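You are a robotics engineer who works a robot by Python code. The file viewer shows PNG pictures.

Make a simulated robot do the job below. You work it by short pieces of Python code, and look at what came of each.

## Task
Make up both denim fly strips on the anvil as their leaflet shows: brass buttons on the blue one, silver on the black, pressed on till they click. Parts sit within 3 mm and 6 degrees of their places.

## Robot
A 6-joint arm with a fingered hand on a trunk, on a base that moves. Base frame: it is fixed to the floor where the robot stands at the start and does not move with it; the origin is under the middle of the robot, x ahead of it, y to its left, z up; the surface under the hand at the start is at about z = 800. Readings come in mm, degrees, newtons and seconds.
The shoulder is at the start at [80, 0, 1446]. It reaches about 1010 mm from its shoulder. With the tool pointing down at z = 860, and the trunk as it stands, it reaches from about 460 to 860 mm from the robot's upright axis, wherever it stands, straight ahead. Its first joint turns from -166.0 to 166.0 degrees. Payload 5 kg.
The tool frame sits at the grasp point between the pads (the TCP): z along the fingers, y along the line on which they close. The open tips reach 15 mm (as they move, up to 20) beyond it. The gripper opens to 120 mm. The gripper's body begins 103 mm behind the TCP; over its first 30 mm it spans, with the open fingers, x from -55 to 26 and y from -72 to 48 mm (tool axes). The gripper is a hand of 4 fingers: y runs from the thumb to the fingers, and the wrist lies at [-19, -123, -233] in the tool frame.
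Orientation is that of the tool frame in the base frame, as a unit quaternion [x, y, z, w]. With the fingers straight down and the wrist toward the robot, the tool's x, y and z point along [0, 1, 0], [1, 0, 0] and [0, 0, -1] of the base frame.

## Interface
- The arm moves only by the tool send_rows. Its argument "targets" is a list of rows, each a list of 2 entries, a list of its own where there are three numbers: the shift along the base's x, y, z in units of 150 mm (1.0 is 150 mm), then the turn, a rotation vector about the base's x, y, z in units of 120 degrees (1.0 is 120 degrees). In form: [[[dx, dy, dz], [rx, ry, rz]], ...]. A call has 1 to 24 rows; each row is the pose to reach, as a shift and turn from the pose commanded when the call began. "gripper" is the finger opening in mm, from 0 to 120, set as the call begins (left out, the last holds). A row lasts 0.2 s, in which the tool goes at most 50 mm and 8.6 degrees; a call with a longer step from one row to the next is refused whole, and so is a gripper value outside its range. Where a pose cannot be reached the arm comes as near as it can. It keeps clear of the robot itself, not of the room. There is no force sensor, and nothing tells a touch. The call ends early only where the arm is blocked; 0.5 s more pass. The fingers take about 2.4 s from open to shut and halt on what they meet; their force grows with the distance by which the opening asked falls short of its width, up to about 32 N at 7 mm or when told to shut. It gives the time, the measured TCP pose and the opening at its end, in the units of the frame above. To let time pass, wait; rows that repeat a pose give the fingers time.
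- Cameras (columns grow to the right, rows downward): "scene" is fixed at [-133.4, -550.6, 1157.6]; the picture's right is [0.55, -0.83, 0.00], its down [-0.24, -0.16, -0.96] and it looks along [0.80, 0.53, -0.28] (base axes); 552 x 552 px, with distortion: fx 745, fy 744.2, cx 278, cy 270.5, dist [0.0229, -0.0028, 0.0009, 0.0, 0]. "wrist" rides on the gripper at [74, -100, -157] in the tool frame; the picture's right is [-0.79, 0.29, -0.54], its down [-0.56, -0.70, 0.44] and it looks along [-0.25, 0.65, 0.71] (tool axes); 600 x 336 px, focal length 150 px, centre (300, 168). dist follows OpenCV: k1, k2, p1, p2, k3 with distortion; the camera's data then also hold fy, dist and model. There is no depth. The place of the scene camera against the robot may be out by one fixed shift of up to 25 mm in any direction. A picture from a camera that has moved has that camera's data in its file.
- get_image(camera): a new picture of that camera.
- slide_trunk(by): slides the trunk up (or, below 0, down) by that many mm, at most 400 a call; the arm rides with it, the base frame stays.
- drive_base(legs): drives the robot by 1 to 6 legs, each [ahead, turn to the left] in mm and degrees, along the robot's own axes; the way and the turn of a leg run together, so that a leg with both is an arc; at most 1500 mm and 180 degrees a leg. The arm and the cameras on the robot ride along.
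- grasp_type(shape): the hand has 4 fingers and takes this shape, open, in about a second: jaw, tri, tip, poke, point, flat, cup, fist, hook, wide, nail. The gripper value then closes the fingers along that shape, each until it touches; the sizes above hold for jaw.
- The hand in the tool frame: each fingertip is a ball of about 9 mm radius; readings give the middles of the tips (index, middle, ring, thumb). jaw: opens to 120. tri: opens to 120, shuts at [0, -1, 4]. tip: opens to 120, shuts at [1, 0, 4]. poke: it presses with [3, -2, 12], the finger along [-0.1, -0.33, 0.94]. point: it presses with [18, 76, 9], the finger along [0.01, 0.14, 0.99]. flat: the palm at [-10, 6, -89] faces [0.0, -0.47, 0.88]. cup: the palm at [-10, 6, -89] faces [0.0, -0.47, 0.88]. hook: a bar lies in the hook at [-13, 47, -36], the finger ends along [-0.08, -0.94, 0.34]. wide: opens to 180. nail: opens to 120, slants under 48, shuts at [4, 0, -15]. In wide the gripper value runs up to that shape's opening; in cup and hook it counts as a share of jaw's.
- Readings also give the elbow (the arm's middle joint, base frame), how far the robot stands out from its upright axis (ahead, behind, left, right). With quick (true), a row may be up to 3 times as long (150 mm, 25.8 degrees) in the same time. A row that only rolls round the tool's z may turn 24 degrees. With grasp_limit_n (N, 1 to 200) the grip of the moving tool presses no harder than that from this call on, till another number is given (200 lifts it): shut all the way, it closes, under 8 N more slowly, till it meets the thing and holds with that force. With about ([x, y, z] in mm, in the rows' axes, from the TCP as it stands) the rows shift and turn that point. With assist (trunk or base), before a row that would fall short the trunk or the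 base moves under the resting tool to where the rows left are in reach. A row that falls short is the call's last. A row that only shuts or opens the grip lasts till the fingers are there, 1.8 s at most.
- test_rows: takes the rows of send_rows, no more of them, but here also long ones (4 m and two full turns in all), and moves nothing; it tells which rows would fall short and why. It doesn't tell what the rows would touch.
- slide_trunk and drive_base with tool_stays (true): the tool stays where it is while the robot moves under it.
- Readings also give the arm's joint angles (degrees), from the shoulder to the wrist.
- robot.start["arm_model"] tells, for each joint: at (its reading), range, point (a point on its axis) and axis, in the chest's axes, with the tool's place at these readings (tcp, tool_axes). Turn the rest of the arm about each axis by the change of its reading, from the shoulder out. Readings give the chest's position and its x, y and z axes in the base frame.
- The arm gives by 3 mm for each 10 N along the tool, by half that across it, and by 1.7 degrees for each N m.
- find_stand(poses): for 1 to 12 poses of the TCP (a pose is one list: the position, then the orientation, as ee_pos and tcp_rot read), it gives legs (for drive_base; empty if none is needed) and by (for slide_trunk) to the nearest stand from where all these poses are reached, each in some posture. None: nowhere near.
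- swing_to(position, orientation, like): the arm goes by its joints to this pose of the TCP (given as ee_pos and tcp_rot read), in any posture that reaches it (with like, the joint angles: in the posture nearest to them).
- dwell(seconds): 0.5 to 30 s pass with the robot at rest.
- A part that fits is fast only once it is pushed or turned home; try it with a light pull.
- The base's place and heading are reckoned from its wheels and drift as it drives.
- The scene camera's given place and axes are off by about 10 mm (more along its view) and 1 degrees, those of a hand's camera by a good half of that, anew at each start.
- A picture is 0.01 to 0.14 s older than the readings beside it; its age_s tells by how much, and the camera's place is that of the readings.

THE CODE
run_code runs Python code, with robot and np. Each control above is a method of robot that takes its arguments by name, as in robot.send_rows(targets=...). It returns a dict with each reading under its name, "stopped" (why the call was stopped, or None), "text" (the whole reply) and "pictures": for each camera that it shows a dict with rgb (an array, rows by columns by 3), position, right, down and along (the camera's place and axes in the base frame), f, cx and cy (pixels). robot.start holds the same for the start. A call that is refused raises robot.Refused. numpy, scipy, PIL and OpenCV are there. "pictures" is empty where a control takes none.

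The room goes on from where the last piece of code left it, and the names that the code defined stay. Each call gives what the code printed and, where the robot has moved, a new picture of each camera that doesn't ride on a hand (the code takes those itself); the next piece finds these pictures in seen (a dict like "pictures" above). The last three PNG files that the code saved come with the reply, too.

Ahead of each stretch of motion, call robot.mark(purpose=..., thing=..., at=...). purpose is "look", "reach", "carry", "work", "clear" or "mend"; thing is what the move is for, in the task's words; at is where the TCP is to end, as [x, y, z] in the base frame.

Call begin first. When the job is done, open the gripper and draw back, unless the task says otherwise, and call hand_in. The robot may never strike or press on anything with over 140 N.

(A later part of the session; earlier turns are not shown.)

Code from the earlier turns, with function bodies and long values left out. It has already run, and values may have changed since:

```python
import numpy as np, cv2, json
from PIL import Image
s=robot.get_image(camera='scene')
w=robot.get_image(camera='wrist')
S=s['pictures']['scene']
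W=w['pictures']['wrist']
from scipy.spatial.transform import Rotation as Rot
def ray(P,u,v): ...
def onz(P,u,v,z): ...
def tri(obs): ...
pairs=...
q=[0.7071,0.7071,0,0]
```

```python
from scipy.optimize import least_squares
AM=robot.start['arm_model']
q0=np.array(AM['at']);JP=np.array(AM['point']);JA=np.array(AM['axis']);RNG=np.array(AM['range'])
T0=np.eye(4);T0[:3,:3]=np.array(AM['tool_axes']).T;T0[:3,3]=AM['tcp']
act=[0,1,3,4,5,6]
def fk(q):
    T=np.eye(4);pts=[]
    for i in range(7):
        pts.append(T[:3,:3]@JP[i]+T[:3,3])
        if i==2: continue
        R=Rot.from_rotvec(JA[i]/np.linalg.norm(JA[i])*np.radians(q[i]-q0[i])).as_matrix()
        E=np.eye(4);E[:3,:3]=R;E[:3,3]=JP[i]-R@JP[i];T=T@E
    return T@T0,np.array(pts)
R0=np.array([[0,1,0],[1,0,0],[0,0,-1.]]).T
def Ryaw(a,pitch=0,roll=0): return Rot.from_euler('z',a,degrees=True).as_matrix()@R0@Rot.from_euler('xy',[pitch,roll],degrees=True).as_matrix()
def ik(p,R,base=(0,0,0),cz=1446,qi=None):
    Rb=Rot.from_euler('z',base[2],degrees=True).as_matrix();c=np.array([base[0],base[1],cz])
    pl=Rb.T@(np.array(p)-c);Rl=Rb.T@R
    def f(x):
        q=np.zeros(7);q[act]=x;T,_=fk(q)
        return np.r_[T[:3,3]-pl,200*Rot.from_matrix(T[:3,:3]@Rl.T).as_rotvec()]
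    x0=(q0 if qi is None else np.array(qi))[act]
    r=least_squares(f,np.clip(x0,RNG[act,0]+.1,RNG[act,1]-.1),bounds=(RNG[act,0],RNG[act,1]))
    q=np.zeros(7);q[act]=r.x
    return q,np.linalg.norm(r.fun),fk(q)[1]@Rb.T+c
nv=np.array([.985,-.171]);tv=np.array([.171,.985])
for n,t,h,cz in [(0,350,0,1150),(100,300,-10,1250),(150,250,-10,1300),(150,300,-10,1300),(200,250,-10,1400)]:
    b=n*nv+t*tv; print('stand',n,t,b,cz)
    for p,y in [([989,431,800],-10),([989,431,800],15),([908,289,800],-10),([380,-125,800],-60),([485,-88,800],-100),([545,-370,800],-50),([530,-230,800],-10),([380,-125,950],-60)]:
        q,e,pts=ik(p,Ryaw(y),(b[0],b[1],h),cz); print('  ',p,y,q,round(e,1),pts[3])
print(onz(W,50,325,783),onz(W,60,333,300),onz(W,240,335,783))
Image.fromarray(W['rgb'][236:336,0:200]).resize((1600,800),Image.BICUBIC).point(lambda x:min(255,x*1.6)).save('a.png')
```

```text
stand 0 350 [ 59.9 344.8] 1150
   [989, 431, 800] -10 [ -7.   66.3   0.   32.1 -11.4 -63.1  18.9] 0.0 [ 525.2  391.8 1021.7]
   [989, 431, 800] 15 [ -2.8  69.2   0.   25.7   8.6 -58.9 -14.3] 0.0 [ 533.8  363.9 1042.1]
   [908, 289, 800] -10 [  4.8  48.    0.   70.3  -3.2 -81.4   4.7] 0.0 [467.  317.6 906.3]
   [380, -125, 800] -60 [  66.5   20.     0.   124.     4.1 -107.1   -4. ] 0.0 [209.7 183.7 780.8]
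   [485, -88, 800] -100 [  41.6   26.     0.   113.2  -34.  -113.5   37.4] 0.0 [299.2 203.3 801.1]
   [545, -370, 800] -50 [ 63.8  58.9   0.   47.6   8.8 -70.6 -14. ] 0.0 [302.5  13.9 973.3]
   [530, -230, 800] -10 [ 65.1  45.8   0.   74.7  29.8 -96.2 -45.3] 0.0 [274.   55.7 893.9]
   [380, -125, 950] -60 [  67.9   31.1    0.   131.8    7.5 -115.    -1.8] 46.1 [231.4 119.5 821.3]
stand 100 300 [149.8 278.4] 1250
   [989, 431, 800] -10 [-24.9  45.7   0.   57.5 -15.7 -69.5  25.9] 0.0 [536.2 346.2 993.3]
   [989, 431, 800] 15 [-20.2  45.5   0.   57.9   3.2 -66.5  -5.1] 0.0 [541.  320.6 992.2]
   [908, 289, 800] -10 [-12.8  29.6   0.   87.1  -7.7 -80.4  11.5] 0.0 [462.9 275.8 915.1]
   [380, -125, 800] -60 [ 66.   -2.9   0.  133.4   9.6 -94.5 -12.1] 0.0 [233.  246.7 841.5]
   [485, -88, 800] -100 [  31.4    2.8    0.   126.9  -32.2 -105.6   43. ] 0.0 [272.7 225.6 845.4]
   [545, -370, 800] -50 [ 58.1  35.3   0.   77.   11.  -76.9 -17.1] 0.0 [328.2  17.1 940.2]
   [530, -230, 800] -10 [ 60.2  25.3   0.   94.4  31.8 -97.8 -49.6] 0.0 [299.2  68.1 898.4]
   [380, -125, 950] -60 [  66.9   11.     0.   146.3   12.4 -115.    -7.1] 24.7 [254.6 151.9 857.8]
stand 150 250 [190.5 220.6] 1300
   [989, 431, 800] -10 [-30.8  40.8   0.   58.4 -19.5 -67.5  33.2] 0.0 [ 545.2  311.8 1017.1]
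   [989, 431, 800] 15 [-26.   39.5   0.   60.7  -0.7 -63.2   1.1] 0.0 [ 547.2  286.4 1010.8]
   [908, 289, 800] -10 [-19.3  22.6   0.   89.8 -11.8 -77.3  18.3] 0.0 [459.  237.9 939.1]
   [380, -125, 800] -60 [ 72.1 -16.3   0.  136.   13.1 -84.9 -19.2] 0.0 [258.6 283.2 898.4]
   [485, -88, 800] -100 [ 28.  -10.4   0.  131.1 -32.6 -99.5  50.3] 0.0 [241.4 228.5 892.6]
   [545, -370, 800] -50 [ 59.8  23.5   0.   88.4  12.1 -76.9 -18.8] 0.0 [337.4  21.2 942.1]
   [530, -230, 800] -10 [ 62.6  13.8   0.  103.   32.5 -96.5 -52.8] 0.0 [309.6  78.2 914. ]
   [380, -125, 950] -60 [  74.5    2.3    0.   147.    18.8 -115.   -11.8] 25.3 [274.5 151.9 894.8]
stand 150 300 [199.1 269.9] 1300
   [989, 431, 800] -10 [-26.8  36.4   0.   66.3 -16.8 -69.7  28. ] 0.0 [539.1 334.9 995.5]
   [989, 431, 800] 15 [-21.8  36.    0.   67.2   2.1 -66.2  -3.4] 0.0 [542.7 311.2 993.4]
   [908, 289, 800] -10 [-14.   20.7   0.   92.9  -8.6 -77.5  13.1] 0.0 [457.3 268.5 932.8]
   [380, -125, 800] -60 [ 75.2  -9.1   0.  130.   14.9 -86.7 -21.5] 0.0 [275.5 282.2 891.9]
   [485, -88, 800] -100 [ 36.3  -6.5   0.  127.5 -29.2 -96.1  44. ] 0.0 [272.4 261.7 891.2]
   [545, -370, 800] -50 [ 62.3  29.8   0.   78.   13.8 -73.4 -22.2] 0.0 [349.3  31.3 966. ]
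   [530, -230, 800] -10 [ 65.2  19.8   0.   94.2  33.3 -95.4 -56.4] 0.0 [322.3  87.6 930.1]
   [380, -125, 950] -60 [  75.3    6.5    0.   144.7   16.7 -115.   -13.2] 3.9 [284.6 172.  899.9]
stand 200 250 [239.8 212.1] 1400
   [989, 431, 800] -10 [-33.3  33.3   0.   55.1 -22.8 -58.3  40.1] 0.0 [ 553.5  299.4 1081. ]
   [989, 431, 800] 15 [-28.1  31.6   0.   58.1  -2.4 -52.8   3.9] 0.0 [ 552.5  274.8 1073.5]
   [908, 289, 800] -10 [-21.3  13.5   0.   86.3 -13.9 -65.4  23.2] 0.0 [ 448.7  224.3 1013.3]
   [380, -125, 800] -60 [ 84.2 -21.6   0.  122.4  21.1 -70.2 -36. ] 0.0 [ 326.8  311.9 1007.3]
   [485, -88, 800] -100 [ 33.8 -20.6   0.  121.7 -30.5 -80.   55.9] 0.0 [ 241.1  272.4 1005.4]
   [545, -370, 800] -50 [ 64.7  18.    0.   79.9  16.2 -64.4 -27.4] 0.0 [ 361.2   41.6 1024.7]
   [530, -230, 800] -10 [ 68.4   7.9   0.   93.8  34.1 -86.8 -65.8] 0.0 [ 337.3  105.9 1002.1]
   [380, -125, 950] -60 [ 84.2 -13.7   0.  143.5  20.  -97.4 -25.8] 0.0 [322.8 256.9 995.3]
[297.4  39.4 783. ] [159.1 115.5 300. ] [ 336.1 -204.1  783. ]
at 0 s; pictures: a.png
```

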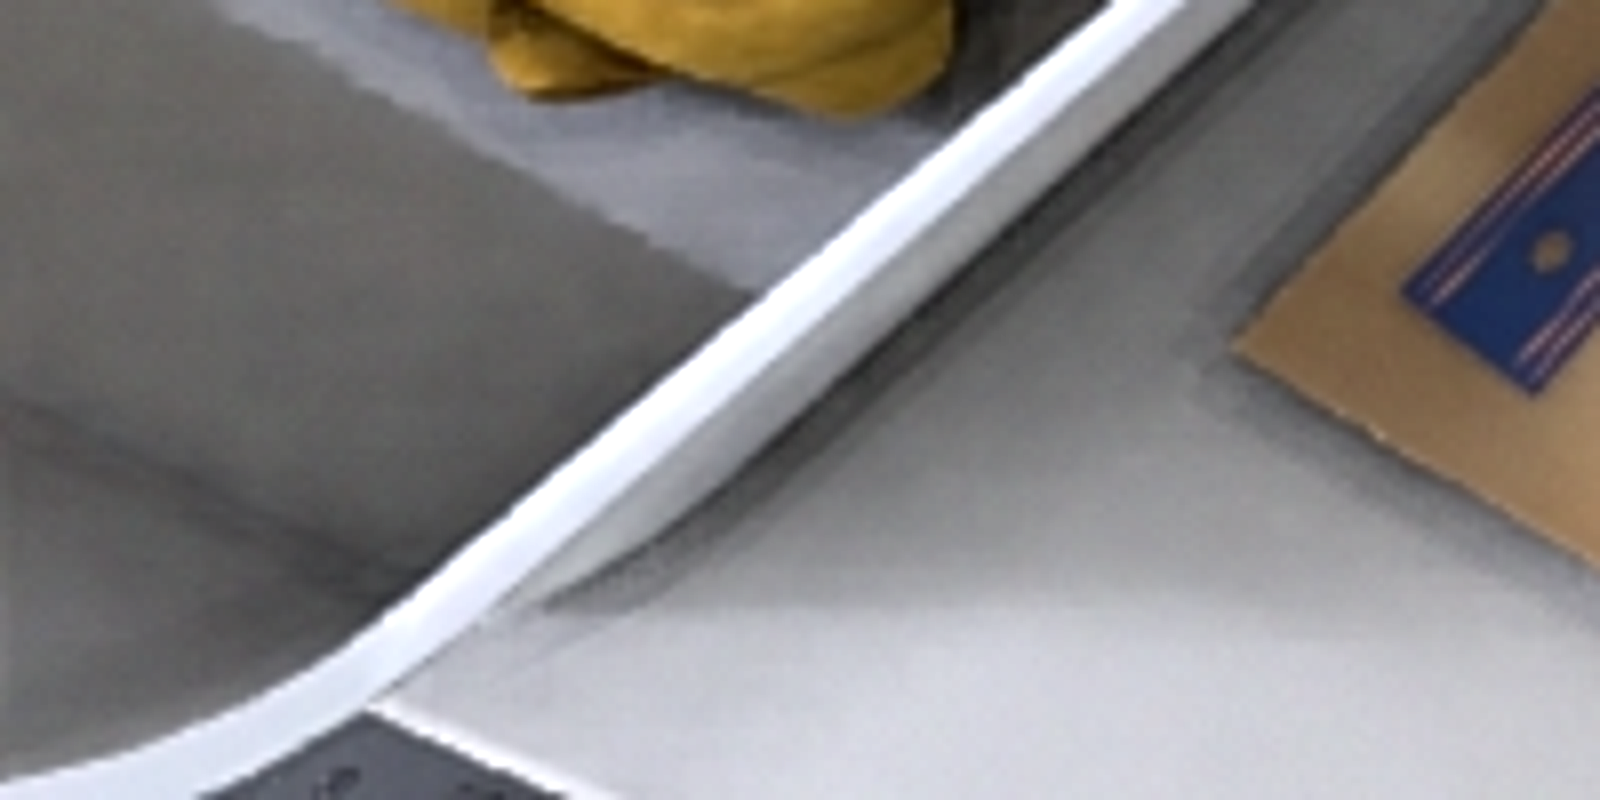

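```python
def Rq(q): return Rot.from_quat(q).as_matrix()
Rs=Rq(w['tcp_rot']);ps=np.array(w['ee_pos'])
Cw=np.array([W['right'],W['down'],W['along']]).T
CR=Rs.T@Cw;CP=Rs.T@(W['position']-ps);print(CP,np.round(CR,4).tolist(),w['tcp_rot'],w['ee_pos'])
def projw(p,R,X):
    x=(np.array(X,float)-(np.array(p)+R@CP))@(R@CR);return np.c_[300+150.5*x[:,0]/x[:,2],168+150.5*x[:,1]/x[:,2],x[:,2]]
X=[(150,0,780),(0,0,780),(-150,0,780),(300,0,300),(380,-125,795),(480,-230,795),(545,-370,795),(460,350,900),(950,350,795)]
for p,y in [((520,-100,980),45),((520,-200,980),60),((560,-200,980),75),((560,-150,1000),90)]:
    q,e,pts=ik(p,Ryaw(y));print(p,y,q,round(e,1),pts[3]);print(projw(p,Ryaw(y),X).T)
```

```text
Traceback (most recent call last):
  File "code5", line 3, in <module>
    Rs=Rq(w['tcp_rot']);ps=np.array(w['ee_pos'])
          ~^^^^^^^^^^^
KeyError: 'tcp_rot'
at 0 s; pictures: none, as the robot has not moved
```

```python
print(w.keys(),w['text'])
st=robot.start
Rs=Rq(st['tcp_rot']);ps=np.array(st['ee_pos'])
Cw=np.array([W['right'],W['down'],W['along']]).T
CR=Rs.T@Cw;CP=Rs.T@(W['position']-ps);print(CP,np.round(CR,4).tolist())
def projw(p,R,X):
    x=(np.array(X,float)-(np.array(p)+R@CP))@(R@CR);return np.c_[300+150.5*x[:,0]/x[:,2],168+150.5*x[:,1]/x[:,2],x[:,2]]
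X=[(150,0,780),(0,0,780),(-150,0,780),(300,0,300),(380,-125,795),(480,-230,795),(545,-370,795),(460,350,900),(950,350,795)]
for p,y in [((520,-100,980),45),((520,-200,980),60),((560,-200,980),75),((560,-150,1000),90)]:
    q,e,pts=ik(p,Ryaw(y));print(p,y,q,round(e,1),pts[3]);print(projw(p,Ryaw(y),X).T)
print({k:(v.tolist() if hasattr(v,'tolist') else v) for k,v in W.items() if k!='rgb'})
print({k:(v.tolist() if hasattr(v,'tolist') else v) for k,v in st['pictures']['wrist'].items() if k!='rgb'})
```

```text
dict_keys(['stopped', 'text', 'taken', 'pictures']) taken
[  72.1  -99.2 -158.4] [[-0.7894, -0.5606, -0.2503], [0.2894, -0.6994, 0.6535], [-0.5415, 0.4435, 0.7143]]
(520, -100, 980) 45 [  28.7   11.     0.   113.3   37.4 -108.   -56.5] 0.0 [ 181.3  -55.4 1053.8]
[[ -189.8 -2020.4  1920.9   149.    171.1   251.9   308.    191.1   314.1]
 [  256.7   562.5   -95.9   240.7   271.6   305.8   371.6    28.4   102.2]
 [  130.9    35.1   -60.8   569.7   231.6   265.5   267.2   343.1   731.3]]
(520, -200, 980) 60 [  38.9   20.9    0.    97.5   42.4 -115.   -78.1] 10.6 [ 221.1 -113.8 1079.5]
[[    4.4  -292.  -1357.3   165.9   180.1   233.7   268.9   244.    333.1]
 [  103.1    45.2  -162.9   199.4   188.    242.2   324.4    31.9   110.8]
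 [  225.9   144.4    62.9   650.3   285.1   293.2   266.8   463.    804.3]]
(560, -200, 980) 75 [  35.2   28.4    0.    84.2   41.5 -115.   -90.5] 22.7 [ 266.1 -131.1 1106.4]
[[  68.3  -81.2 -345.5  175.1  175.5  208.3  216.2  275.3  350.4]
 [  71.5    8.  -104.2  186.6  166.4  232.4  339.6   50.   132.7]
 [ 283.7  222.   160.4  688.2  296.7  278.3  225.7  523.6  800. ]]
(560, -150, 1000) 90 [  29.9   25.5    0.    89.7   43.3 -115.   -95.3] 56.2 [ 262.4 -105.  1095.5]
[[127.5  49.4 -50.2 188.3 182.  190.  155.9 303.  367. ]
 [ 83.4  32.5 -32.4 188.9 174.6 247.8 382.4  83.3 168.2]
 [348.6 311.  273.5 729.  313.7 270.2 194.9 569.2 766.8]]
{'position': [402.1, -49.5, 1174.5], 'right': [0.2872, -0.7887, 0.5437], 'down': [-0.701, -0.5599, -0.4419], 'along': [0.6528, -0.2542, -0.7136], 'f': 150.5, 'cx': 300.0, 'cy': 168.0, 'age_s': 0.031}
{'position': [402.1, -49.5, 1174.5], 'right': [0.2872, -0.7887, 0.5437], 'down': [-0.701, -0.5599, -0.4419], 'along': [0.6528, -0.2542, -0.7136], 'f': 150.5, 'cx': 300.0, 'cy': 168.0, 'age_s': 0.031}
at 0 s; pictures: none, as the robot has not moved
```

```python
for p,y in [((560,-100,920),75),((560,-130,900),85),((600,-120,920),85),((520,-130,900),75),((500,-150,890),70)]:
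    q,e,pts=ik(p,Ryaw(y));print(p,y,q,round(e,1),pts[3]);print(projw(p,Ryaw(y),X).T)
```

```text
(560, -100, 920) 75 [  25.6   21.2    0.    87.5   39.4 -111.2  -86.7] 0.0 [ 245.5  -79.3 1080.6]
[[  -36.5  -360.  -1338.4   160.4   131.7   178.3   179.9   278.4   362.9]
 [   64.6   -53.8  -411.9   203.9   207.9   314.9   541.1    42.    139.6]
 [  184.2   122.5    60.9   588.7   197.2   178.8   126.2   424.1   700.5]]
(560, -130, 900) 85 [  27.5   25.6    0.    77.2   37.4 -113.6 -100.4] 0.0 [ 267.   -97.3 1095.7]
[[  66.4  -85.  -331.6  178.1  161.2  182.   141.1  307.7  379.3]
 [  37.4  -52.3 -198.6  187.5  164.3  268.5  506.1   50.   151.5]
 [ 237.9  192.   146.   626.8  219.   183.6  115.4  467.4  692.5]]
(600, -120, 920) 85 [  24.8   30.9    0.    71.7   37.6 -111.9  -98.2] 0.0 [ 299.9 -101.5 1116.6]
[[  32.8 -130.2 -398.8  166.3  126.6  141.1   73.4  293.   369.8]
 [  32.7  -60.2 -213.4  186.7  161.7  267.9  514.2   47.8  150.6]
 [ 233.7  187.7  141.8  622.5  214.8  179.3  111.2  463.2  688.3]]
(520, -130, 900) 75 [  30.7   17.7    0.    89.4   39.  -113.   -91.8] 0.0 [ 218.  -82. 1070.]
[[  29.7 -221.3 -859.   176.3  179.   225.5  243.9  295.1  370.9]
 [  60.2  -44.1 -309.1  198.   191.1  286.2  472.2   40.9  136.4]
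 [ 203.3  141.7   80.   607.8  216.3  197.9  145.4  443.3  719.6]]
(500, -150, 890) 70 [  34.5   15.2    0.    91.4   38.9 -111.8  -91.2] 0.0 [ 198.6  -81.5 1063.3]
[[   24.6  -280.1 -1337.7   178.7   196.7   251.4   287.3   290.5   367.2]
 [   60.6   -50.9  -438.1   197.4   186.8   271.1   421.2    29.8   124.6]
 [  193.3   124.5    55.7   605.    222.    212.4   168.3   434.8   734.6]]
at 0 s; pictures: none, as the robot has not moved
```

```python
from scipy.optimize import minimize
def cost(x,cz,show=False):
    q=np.zeros(7);q[act]=x;T,pts=fk(q);p=T[:3,3]+[0,0,cz];R=T[:3,:3]
    uv=projw(p,R,[(-60,0,780),(150,0,780),(250,0,350),(450,-230,795),(400,150,900)])
    pen=np.sum(np.maximum(0,15-uv[:,0])**2+np.maximum(0,uv[:,0]-300)**2+np.maximum(0,15-uv[:,1])**2+np.maximum(0,uv[:,1]-325)**2+np.maximum(0,50-uv[:,2])**2)
    ang=np.degrees(Rot.from_matrix(R@Rs.T).magnitude())
    if show: print(q,p,Rot.from_matrix(R@Rs.T).as_rotvec(degrees=True),ang,pen,pts[3]+[0,0,cz]);print(uv.T);return p,R
    return pen*.1+ang+np.linalg.norm(p-ps)*.1+max(0,950-p[2])**2*.1+max(0,p[0]-620)**2*.1
for cz in (1446,1540):
    r=minimize(cost,[30,20,85,39,-110,-90],args=(cz,),bounds=[(-60,80),(-60,100),(5,140),(-150,150),(-110,110),(-160,160)]);cost(r.x,cz,True)
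```

```text
[ -37.2  -60.     0.     5.  -134.1 -110.  -153.4] [-196.8 -407.2  914.8] [-12.2 -32.1  -0.9] 34.37798165000199 32.873231330098974 [-185.5 -201.3 1208.9]
[[ 11.  145.  103.5 245.3 179.2]
 [ 14.6  57.3 152.8 114.9  10.9]
 [197.6 388.7 563.  743.1 538.1]]
[ -60.   -60.     0.     5.  -144.8  -94.7 -131.8] [ -66.8 -481.8  949. ] [  9.6 -13.7   5. ] 17.40260633420329 0.00900869250222392 [ -86.7 -288.5 1302.9]
[[ 14.9 146.7 177.3 264.  177.9]
 [111.1  95.8 174.7 112.5  33.6]
 [257.5 429.9 755.  686.7 555.1]]
at 0 s; pictures: none, as the robot has not moved
```

```python
for cz in (1446,1540):
    best=None
    for x0 in ([30,20,85,39,-110,-90],[40,10,90,20,-100,-100],[20,0,100,0,-105,-80]):
        r=minimize(lambda x:cost(x,cz)+max(0,400-fk(np.insert(x,2,0))[0][0,3])**2*.1,x0,method='SLSQP',bounds=[(0,70),(-20,60),(40,140),(-70,70),(-111,-40),(-160,0)])
        if best is None or r.fun<best.fun: best=r
    cost(best.x,cz,True)
```

```text
[  26.    44.2    0.    57.3   11.  -111.   -35. ] [ 602.5 -215.9  965.2] [ 9.7 39.5 16.3] 43.77853418789511 0.23995721104523215 [ 360.2 -136.6 1181.5]
[[ 14.8  91.9 217.3 254.   57.2]
 [325.5 256.7 198.7 238.2 119.4]
 [335.7 350.4 786.4 355.  249.2]]
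[  19.9   17.6    0.    92.1    4.7 -111.   -33.1] [ 499.  -139.   983.2] [-0.2 36.  15.9] 39.31930892347732 0.7338950057073363 [ 230.6  -54.5 1163.8]
[[ 14.7 116.9 219.2 293.  112.5]
 [325.8 245.  187.3 223.3  91.4]
 [287.6 320.5 756.6 385.1 221.3]]
at 0 s; pictures: none, as the robot has not moved
```

```python
import pickle,time
views=[]
state=dict(robot.start)
cmd={'p':np.array([501.,-122.9,1017.5]),'R':R0.copy()}
def upd(r):
    global state
    if 'ee_pos' in r: state=r
    return r
def show(r=None):
    r=r or state
    print('t',r['time'],'p',r['ee_pos'],'rv',Rot.from_matrix(Rq(r['tcp_rot'])@R0.T).as_rotvec(degrees=True),'w',r['width'],'q',r['joint angles'],'elb',r['elbow'],'cz',r['chest position'],'base',r['robot x, y, heading'],'stop',r['stopped'])
def snap(tag,cam='wrist'):
    P=robot.get_image(camera=cam)['pictures'][cam]
    P=dict(P);P['tag']=tag;P['cam']=cam;P['st']={k:v for k,v in state.items() if k not in('pictures','arm_model')}
    views.append(P);return P
def save(P,name,box=None,k=3,gain=1):
    im=P['rgb'] if isinstance(P,dict) else P
    if box is not None: im=im[max(0,box[1]):box[3],max(0,box[0]):box[2]]
    im=np.clip(im.astype(float)*gain,0,255).astype(np.uint8)
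    Image.fromarray(im).resize((im.shape[1]*k,im.shape[0]*k),Image.BICUBIC).save(name)
for P,c in((S,'scene'),(W,'wrist')):
    P=dict(P);P['tag']='start';P['cam']=c;P['st']={k:v for k,v in state.items() if k not in('pictures','arm_model')};views.append(P)
Rl=Rot.from_rotvec([0,37,24],degrees=True).as_matrix()@R0;pl=np.array([505,-140,975.])
print(ik(pl,Rl,cz=1546));print(projw(pl,Rl,[(-60,0,780),(150,0,780),(250,0,350),(450,-230,795),(400,150,900)]).T)
robot.mark(purpose='look',thing='room between my column and the table, before driving to the anvil',at=pl.tolist())
upd(robot.slide_trunk(by=100));show();print(state['text'])
P=snap('up');save(P,'w.png')
```

```text
(array([  20. ,   19.6,    0. ,   86.2,    6.5, -110. ,  -40.4]), np.float64(8.34599664451438e-12), array([[  79.9,    0.1, 1651.1],
       [  79.9,    0.1, 1546.1],
       [ 118.5,  -14. , 1431.1],
       [ 242.9,  -59.1, 1175.7],
       [ 351.1,  -98.5, 1168.1],
       [ 560.1, -174.4, 1231. ],
       [ 557.7, -165.6, 1161.6]]))
[[  7.5 115.1 223.6 289.5 134.3]
 [289.5 224.8 183.  228.7  76.3]
 [295.  325.8 764.7 372.1 233.1]]
t 1.8 p [500.7, -123.2, 1118.6] rv [-0.2  0.  -0.2] w 119.6 q [25.5, 2.9, 0.0, 131.1, 15.2, -99.5, -18.3] elb [135.0, -26.0, 1142.3] cz [0.3, 0.6, 1545.7] base [-0.3, 2.5, 0.1] stop None
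time: 1.8
ee_pos: [500.7, -123.2, 1118.6]
tcp_rot: [0.708, 0.706, -0.001, 0.001]
width: 119.6
shape: jaw
fingertips: [[7.3, 67.5, 4.1], [-13.4, 69.5, 5.3], [-36.0, 69.4, -0.1], [0.1, -68.9, 1.9]]
joint angles: [25.5, 2.9, 0.0, 131.1, 15.2, -99.5, -18.3]
elbow: [135.0, -26.0, 1142.3]
trunk travel left (down, up): [-825.0, 15.0]
robot x, y, heading: [-0.3, 2.5, 0.1]
stands out: [593.0, 296.0, 338.0, 338.0]
chest position: [0.3, 0.6, 1545.7]
chest axes: [[1.0, 0.0, 0.0], [0.0, 1.0, 0.0], [0.0, 0.0, 1.0]]
at 2 s; pictures: scene, w.png
```

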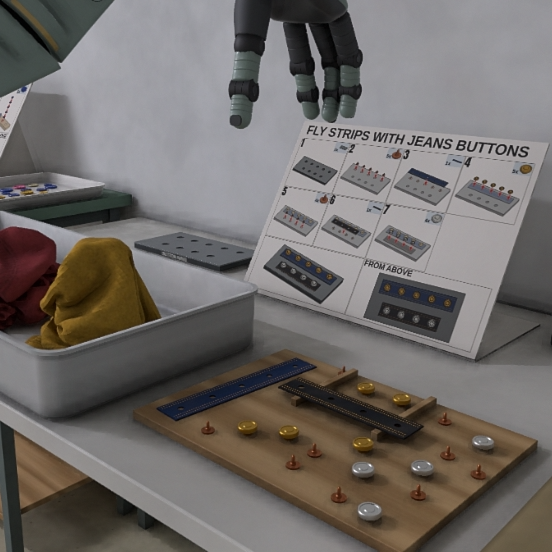

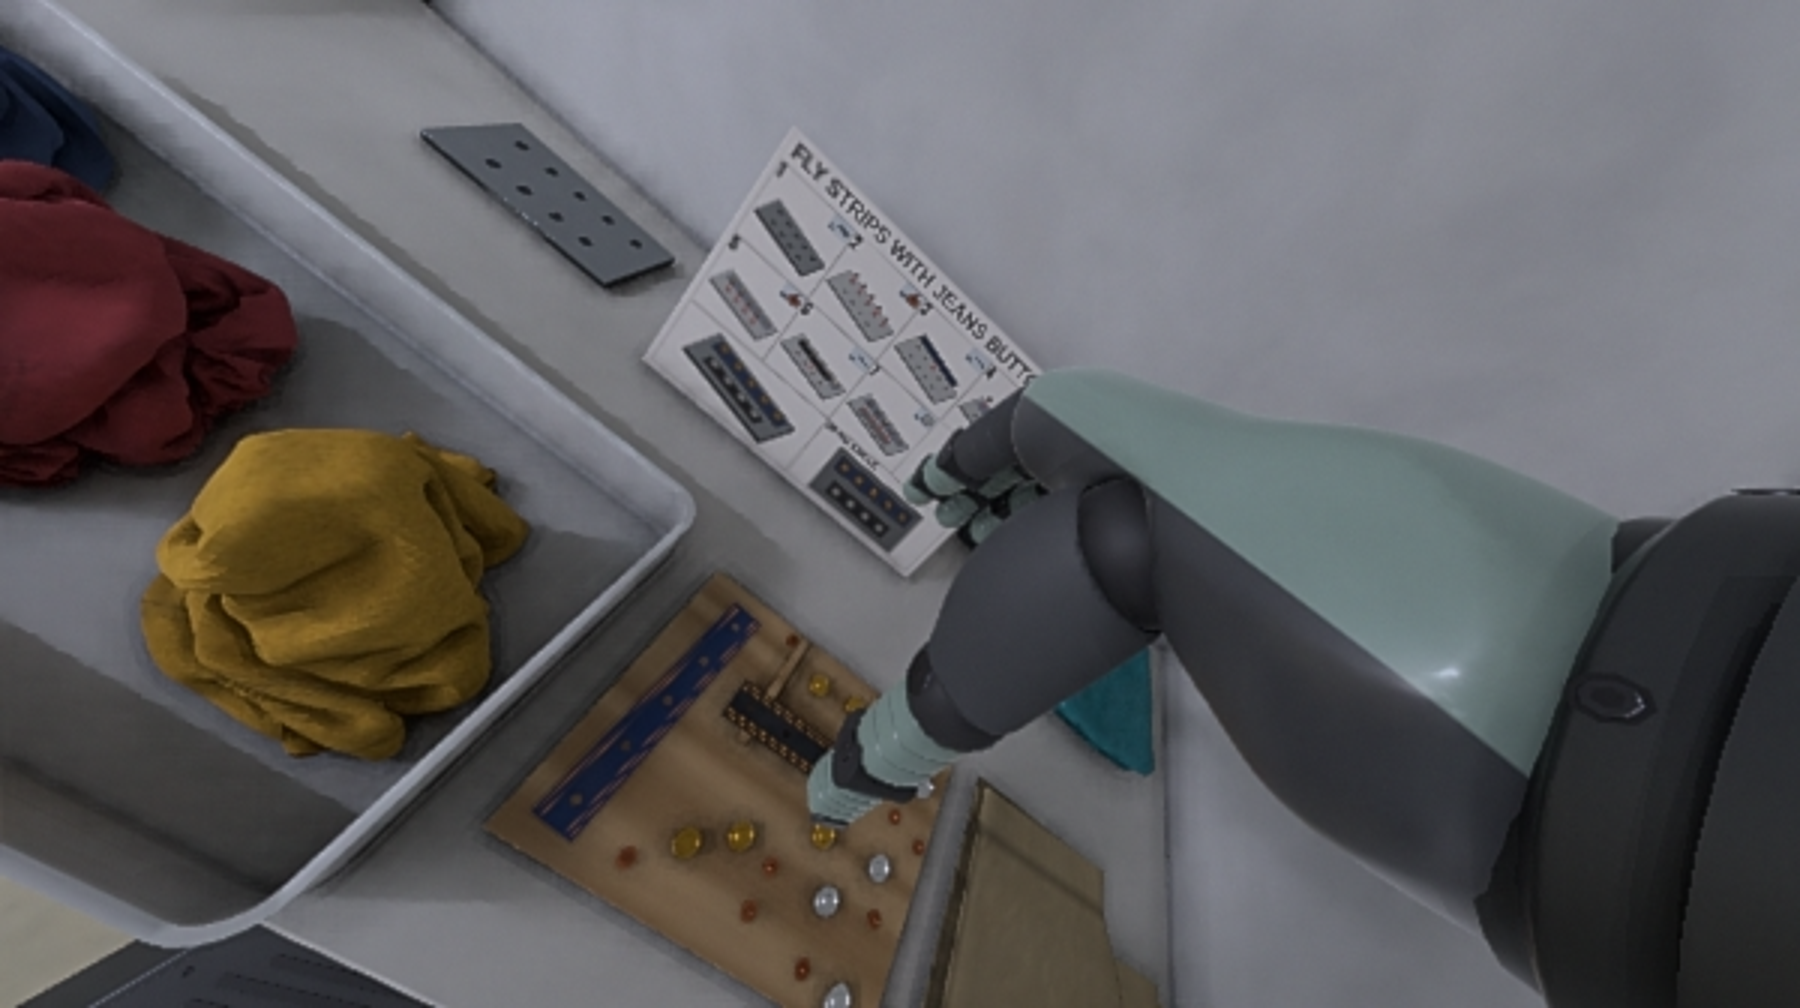

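```python
from scipy.spatial.transform import Slerp
cmd['p']=cmd['p']+[0,0,100]
def rows_of(poses):
    return [[((np.array(p)-cmd['p'])/150).tolist(),(Rot.from_matrix(R@cmd['R'].T).as_rotvec(degrees=True)/120).tolist()] for p,R in poses]
def send(poses,**kw):
    r=upd(robot.send_rows(targets=rows_of(poses),**kw))
    cmd['p']=np.array(poses[-1][0],float);cmd['R']=poses[-1][1].copy()
    if r['stopped']: print('STOPPED',r['stopped'],r['text'])
    return r
def line(p,R=None,step=40,astep=7,n=None,p0=None,Ra=None,ease=True):
    p0=cmd['p'] if p0 is None else np.array(p0,float);Ra=cmd['R'] if Ra is None else Ra;R=Ra if R is None else R;p=np.array(p,float)
    rv=Rot.from_matrix(R@Ra.T).as_rotvec();k=1.4 if ease else 1
    n=n or max(1,int(np.ceil(k*max(np.linalg.norm(p-p0)/step,np.degrees(np.linalg.norm(rv))/astep))))
    s=np.arange(1,n+1)/n
    if ease: s=0.25*s+0.75*(3*s**2-2*s**3)
    return [(p0+(p-p0)*x,Rot.from_rotvec(rv*x).as_matrix()@Ra) for x in s]
Sup=snap('up','scene')
ps_=line(pl,Rl)
print(robot.test_rows(targets=rows_of(ps_))['text'])
send(ps_);show()
P=snap('back');save(P,'w.png',gain=1.3);snap('back','scene')
save(Sup,'l.png',(230,110,552,370),5)
```

```text
every row is in reach
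fingertips at the last pose, as now bent (base frame): [[549.0, -107.0, 933.0], [557.0, -127.0, 929.0], [568.0, -147.0, 930.0], [454.0, -166.0, 1014.0]]
t 4.0 p [505.8, -142.2, 976.0] rv [ 0.1 37.1 24.3] w 119.6 q [20.1, 20.0, 0.0, 85.7, 6.5, -110.1, -40.7] elb [244.3, -59.2, 1176.6] cz [0.2, 0.5, 1545.7] base [-0.3, 2.5, 0.1] stop None
at 4 s; pictures: scene, w.png, l.png
```

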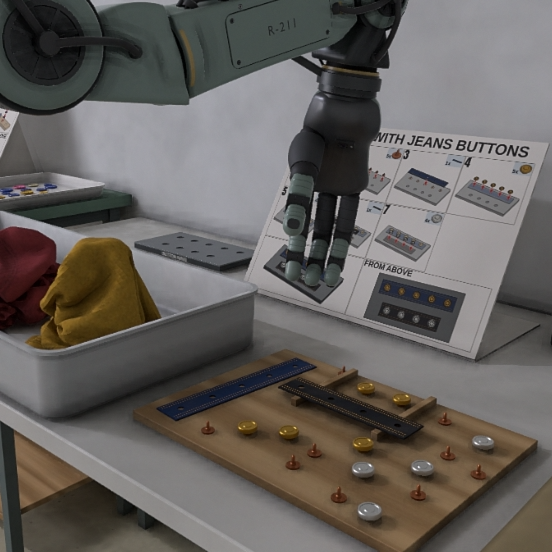

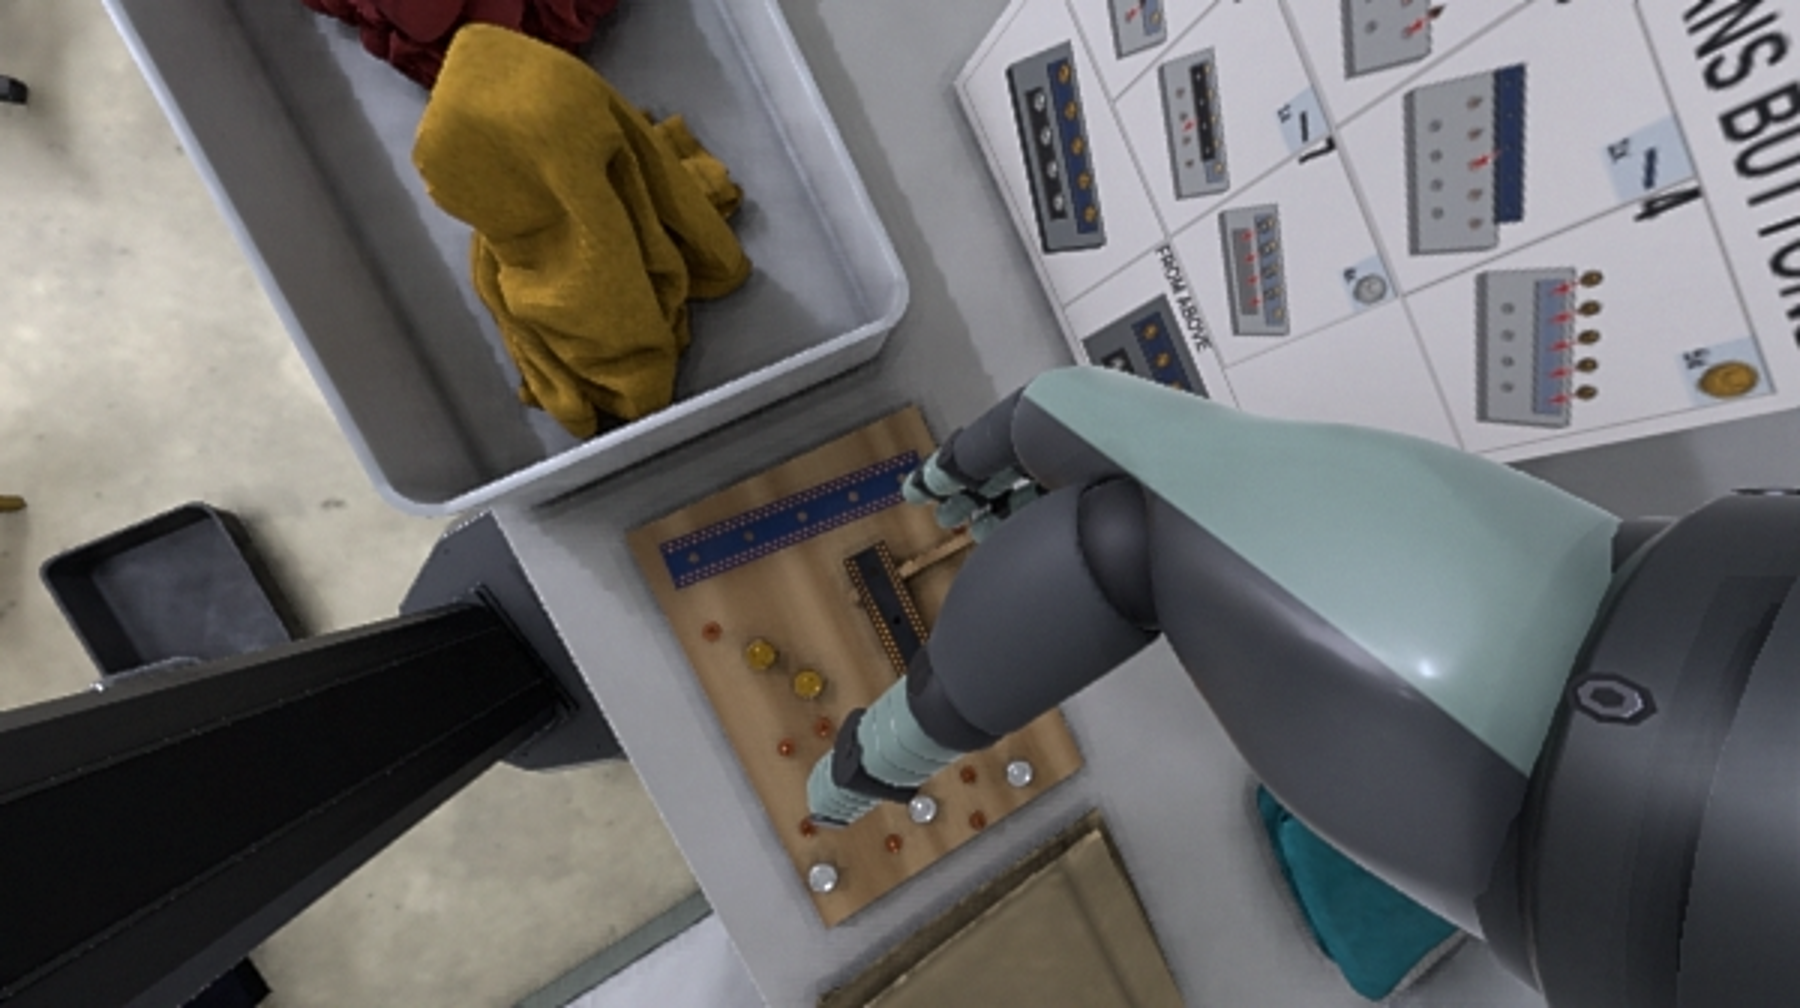

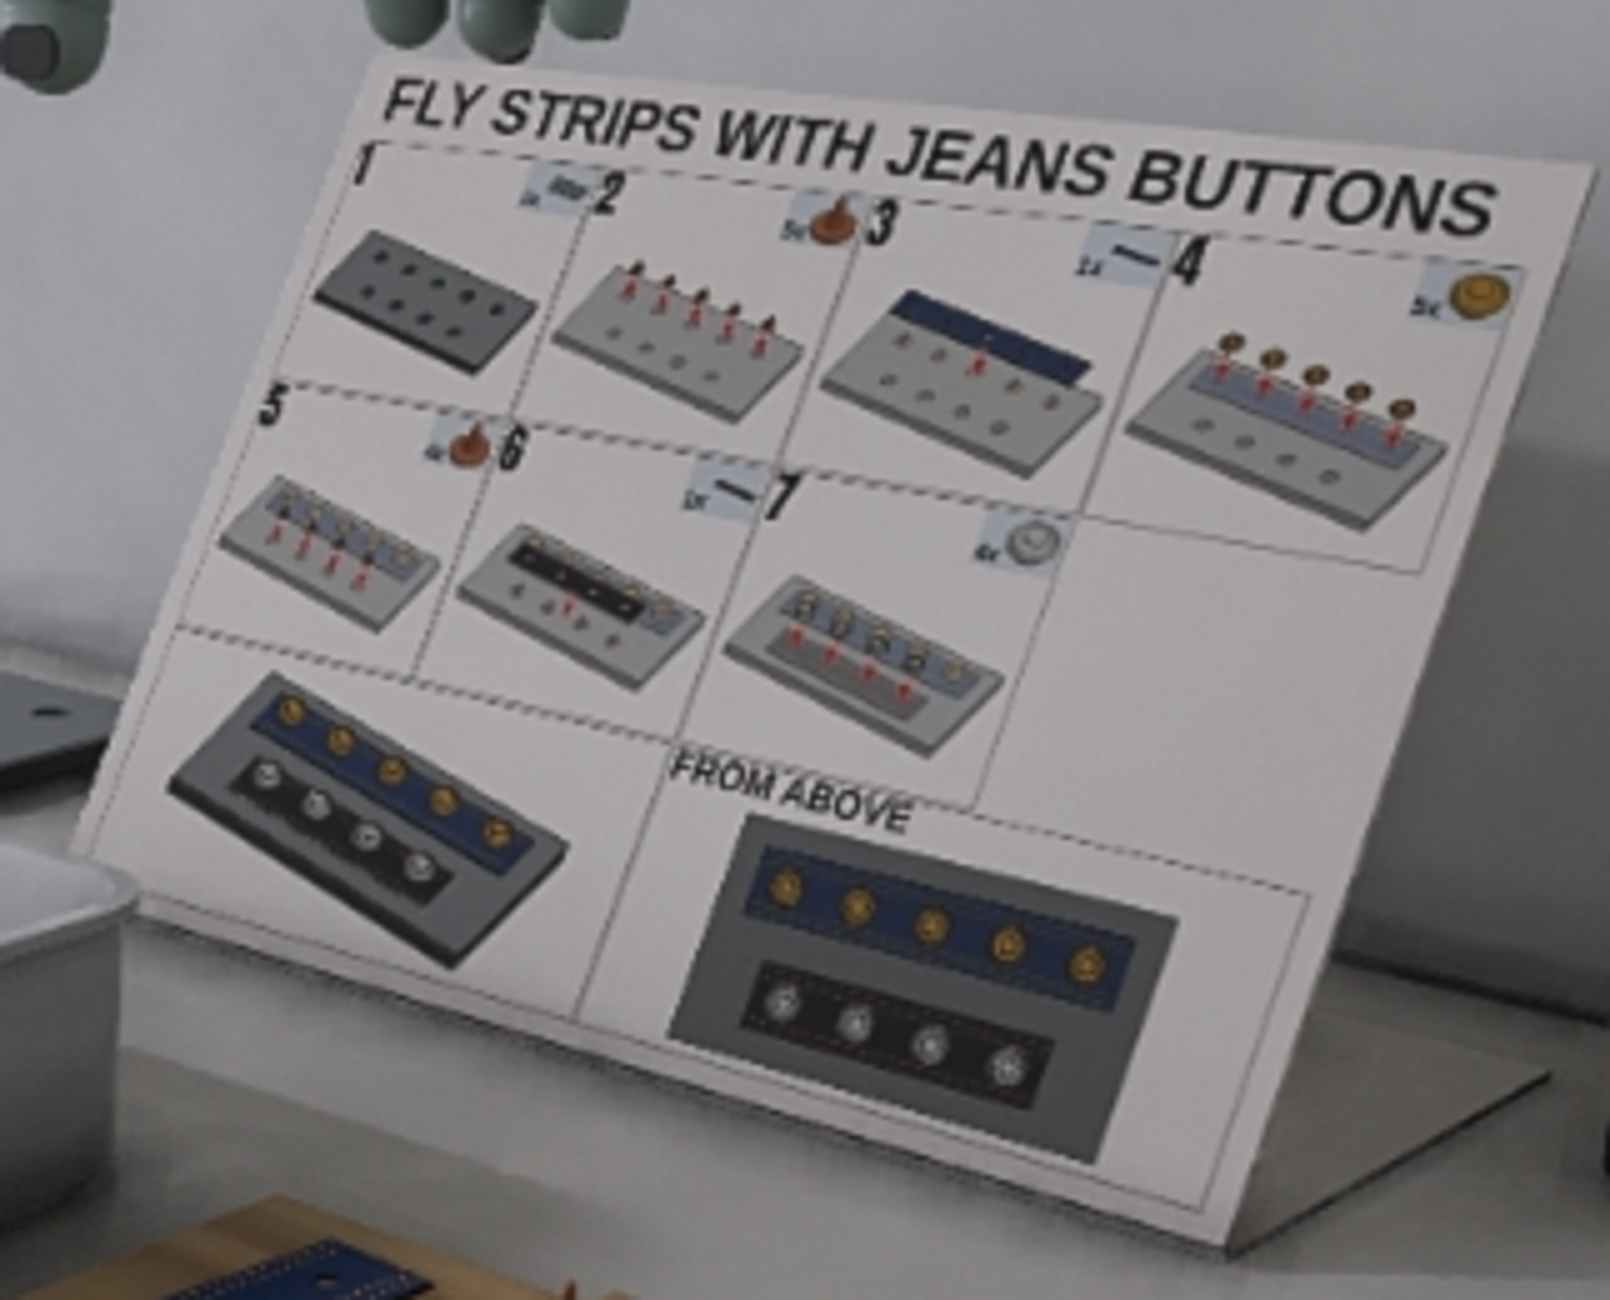

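```python
B=views[-2];U=[v for v in views if v['tag']=='up' and v['cam']=='wrist'][0]
for z in (150,200,250,300,350,400):
    print(z,[onz(B,u/3,v/3,z) for u,v in [(492,606),(558,700),(400,610),(450,530),(520,768),(620,757)]])
print('bin',[onz(B,u/3,v/3,0) for u,v in [(300,640),(235,515)]],[onz(B,u/3,v/3,200) for u,v in [(205,503),(42,570),(290,640),(105,675)]])
print('right thing',[onz(B,u/3,v/3,z) for z in(0,300) for u,v in [(520,1000),(700,893)]])
print('table edge',[onz(B,u/3,v/3,783) for u,v in [(492,512),(770,1008)]],[onz(U,u/3,v/3,783) for u,v in [(262,925),(440,1008)]])
print('tub front',tri([(B,430/3,512/3),(U,195/3,940/3),(S,130/3,1060/3)]),onz(B,105/3,0,855),onz(B,375/3,480/3,855))
print('yellow top',tri([(B,480/3,70/3),(U,260/3,480/3),(S,300/3,715/3)]))
print('red top',tri([(U,60/3,220/3),(Sup,20,228)]))
def projP(P,X):
    X=np.atleast_2d(np.array(X,float));x=(X-P['position'])@np.array([P['right'],P['down'],P['along']]).T
    return np.c_[P['cx']+P['f']*x[:,0]/x[:,2],P['cy']+P['f']*x[:,1]/x[:,2]]
im=np.array(Image.fromarray(B['rgb']).resize((1800,1008),Image.BICUBIC).point(lambda x:min(255,int(255*(x/255)**.5))))
for x in (0,):
  for y in (-70,70):
    a,b=projP(B,[(x,y,250),(x,y,780)])*3;cv2.line(im,tuple(a.astype(int).tolist()),tuple(b.astype(int).tolist()),(255,0,0),1)
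Image.fromarray(im[400:,:900]).resize((1800,1216)).save('a.png')
```

```text
150 [array([-149.2,  111.1,  150. ]), array([-154.5, -116.6,  150. ]), array([-281.4,  195. ,  150. ]), array([-129. ,  278.7,  150. ]), array([-281.4, -188.7,  150. ]), array([-125.2, -284.4,  150. ])]
200 [array([-117.5,  101.1,  200. ]), array([-122.5, -115.4,  200. ]), array([-243.2,  180.9,  200. ]), array([-98.2, 260.6, 200. ]), array([-243.1, -184. ,  200. ]), array([ -94.7, -275. ,  200. ])]
250 [array([-85.8,  91.2, 250. ]), array([ -90.5, -114.2,  250. ]), array([-205. ,  166.8,  250. ]), array([-67.5, 242.4, 250. ]), array([-204.9, -179.2,  250. ]), array([ -64.1, -265.6,  250. ])]
300 [array([-54. ,  81.2, 300. ]), array([ -58.5, -113. ,  300. ]), array([-166.8,  152.8,  300. ]), array([-36.8, 224.2, 300. ]), array([-166.7, -174.5,  300. ]), array([ -33.6, -256.1,  300. ])]
350 [array([-22.3,  71.3, 350. ]), array([ -26.5, -111.8,  350. ]), array([-128.6,  138.7,  350. ]), array([ -6. , 206.1, 350. ]), array([-128.5, -169.8,  350. ]), array([  -3. , -246.7,  350. ])]
400 [array([  9.4,  61.3, 400. ]), array([   5.4, -110.6,  400. ]), array([-90.3, 124.6, 400. ]), array([ 24.7, 187.9, 400. ]), array([ -90.3, -165. ,  400. ]), array([  27.5, -237.3,  400. ])]
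bin [array([-580.3,  289.2,    0. ]), array([-533.3,  579. ,    0. ])] [array([-381.5,  505.4,  200. ]), array([-622.7,  530.2,  200. ]), array([-408. ,  232.7,  200. ]), array([-647.8,  334.3,  200. ])]
right thing [array([-675.5, -642.2,    0. ]), array([-252.3, -696.6,    0. ]), array([-374.6, -501.1,  300. ]), array([ -59.9, -541.6,  300. ])]
table edge [array([290.4,  44.9, 783. ]), array([ 240.9, -405.2,  783. ])] [array([295.7,  38.7, 783. ]), array([283.4, -70.4, 783. ])]
tub front (array([310.3,  33.1, 868.8]), [1.2, 8.2, 7.5]) [323.  364.8 855. ] [288.   69.2 855. ]
yellow top (array([478.8, 142.2, 944.9]), [9.7, 16.5, 22.3])
red top (array([542.6, 346.1, 909.8]), [0.2, 0.2])
at 4 s; pictures: a.png
```

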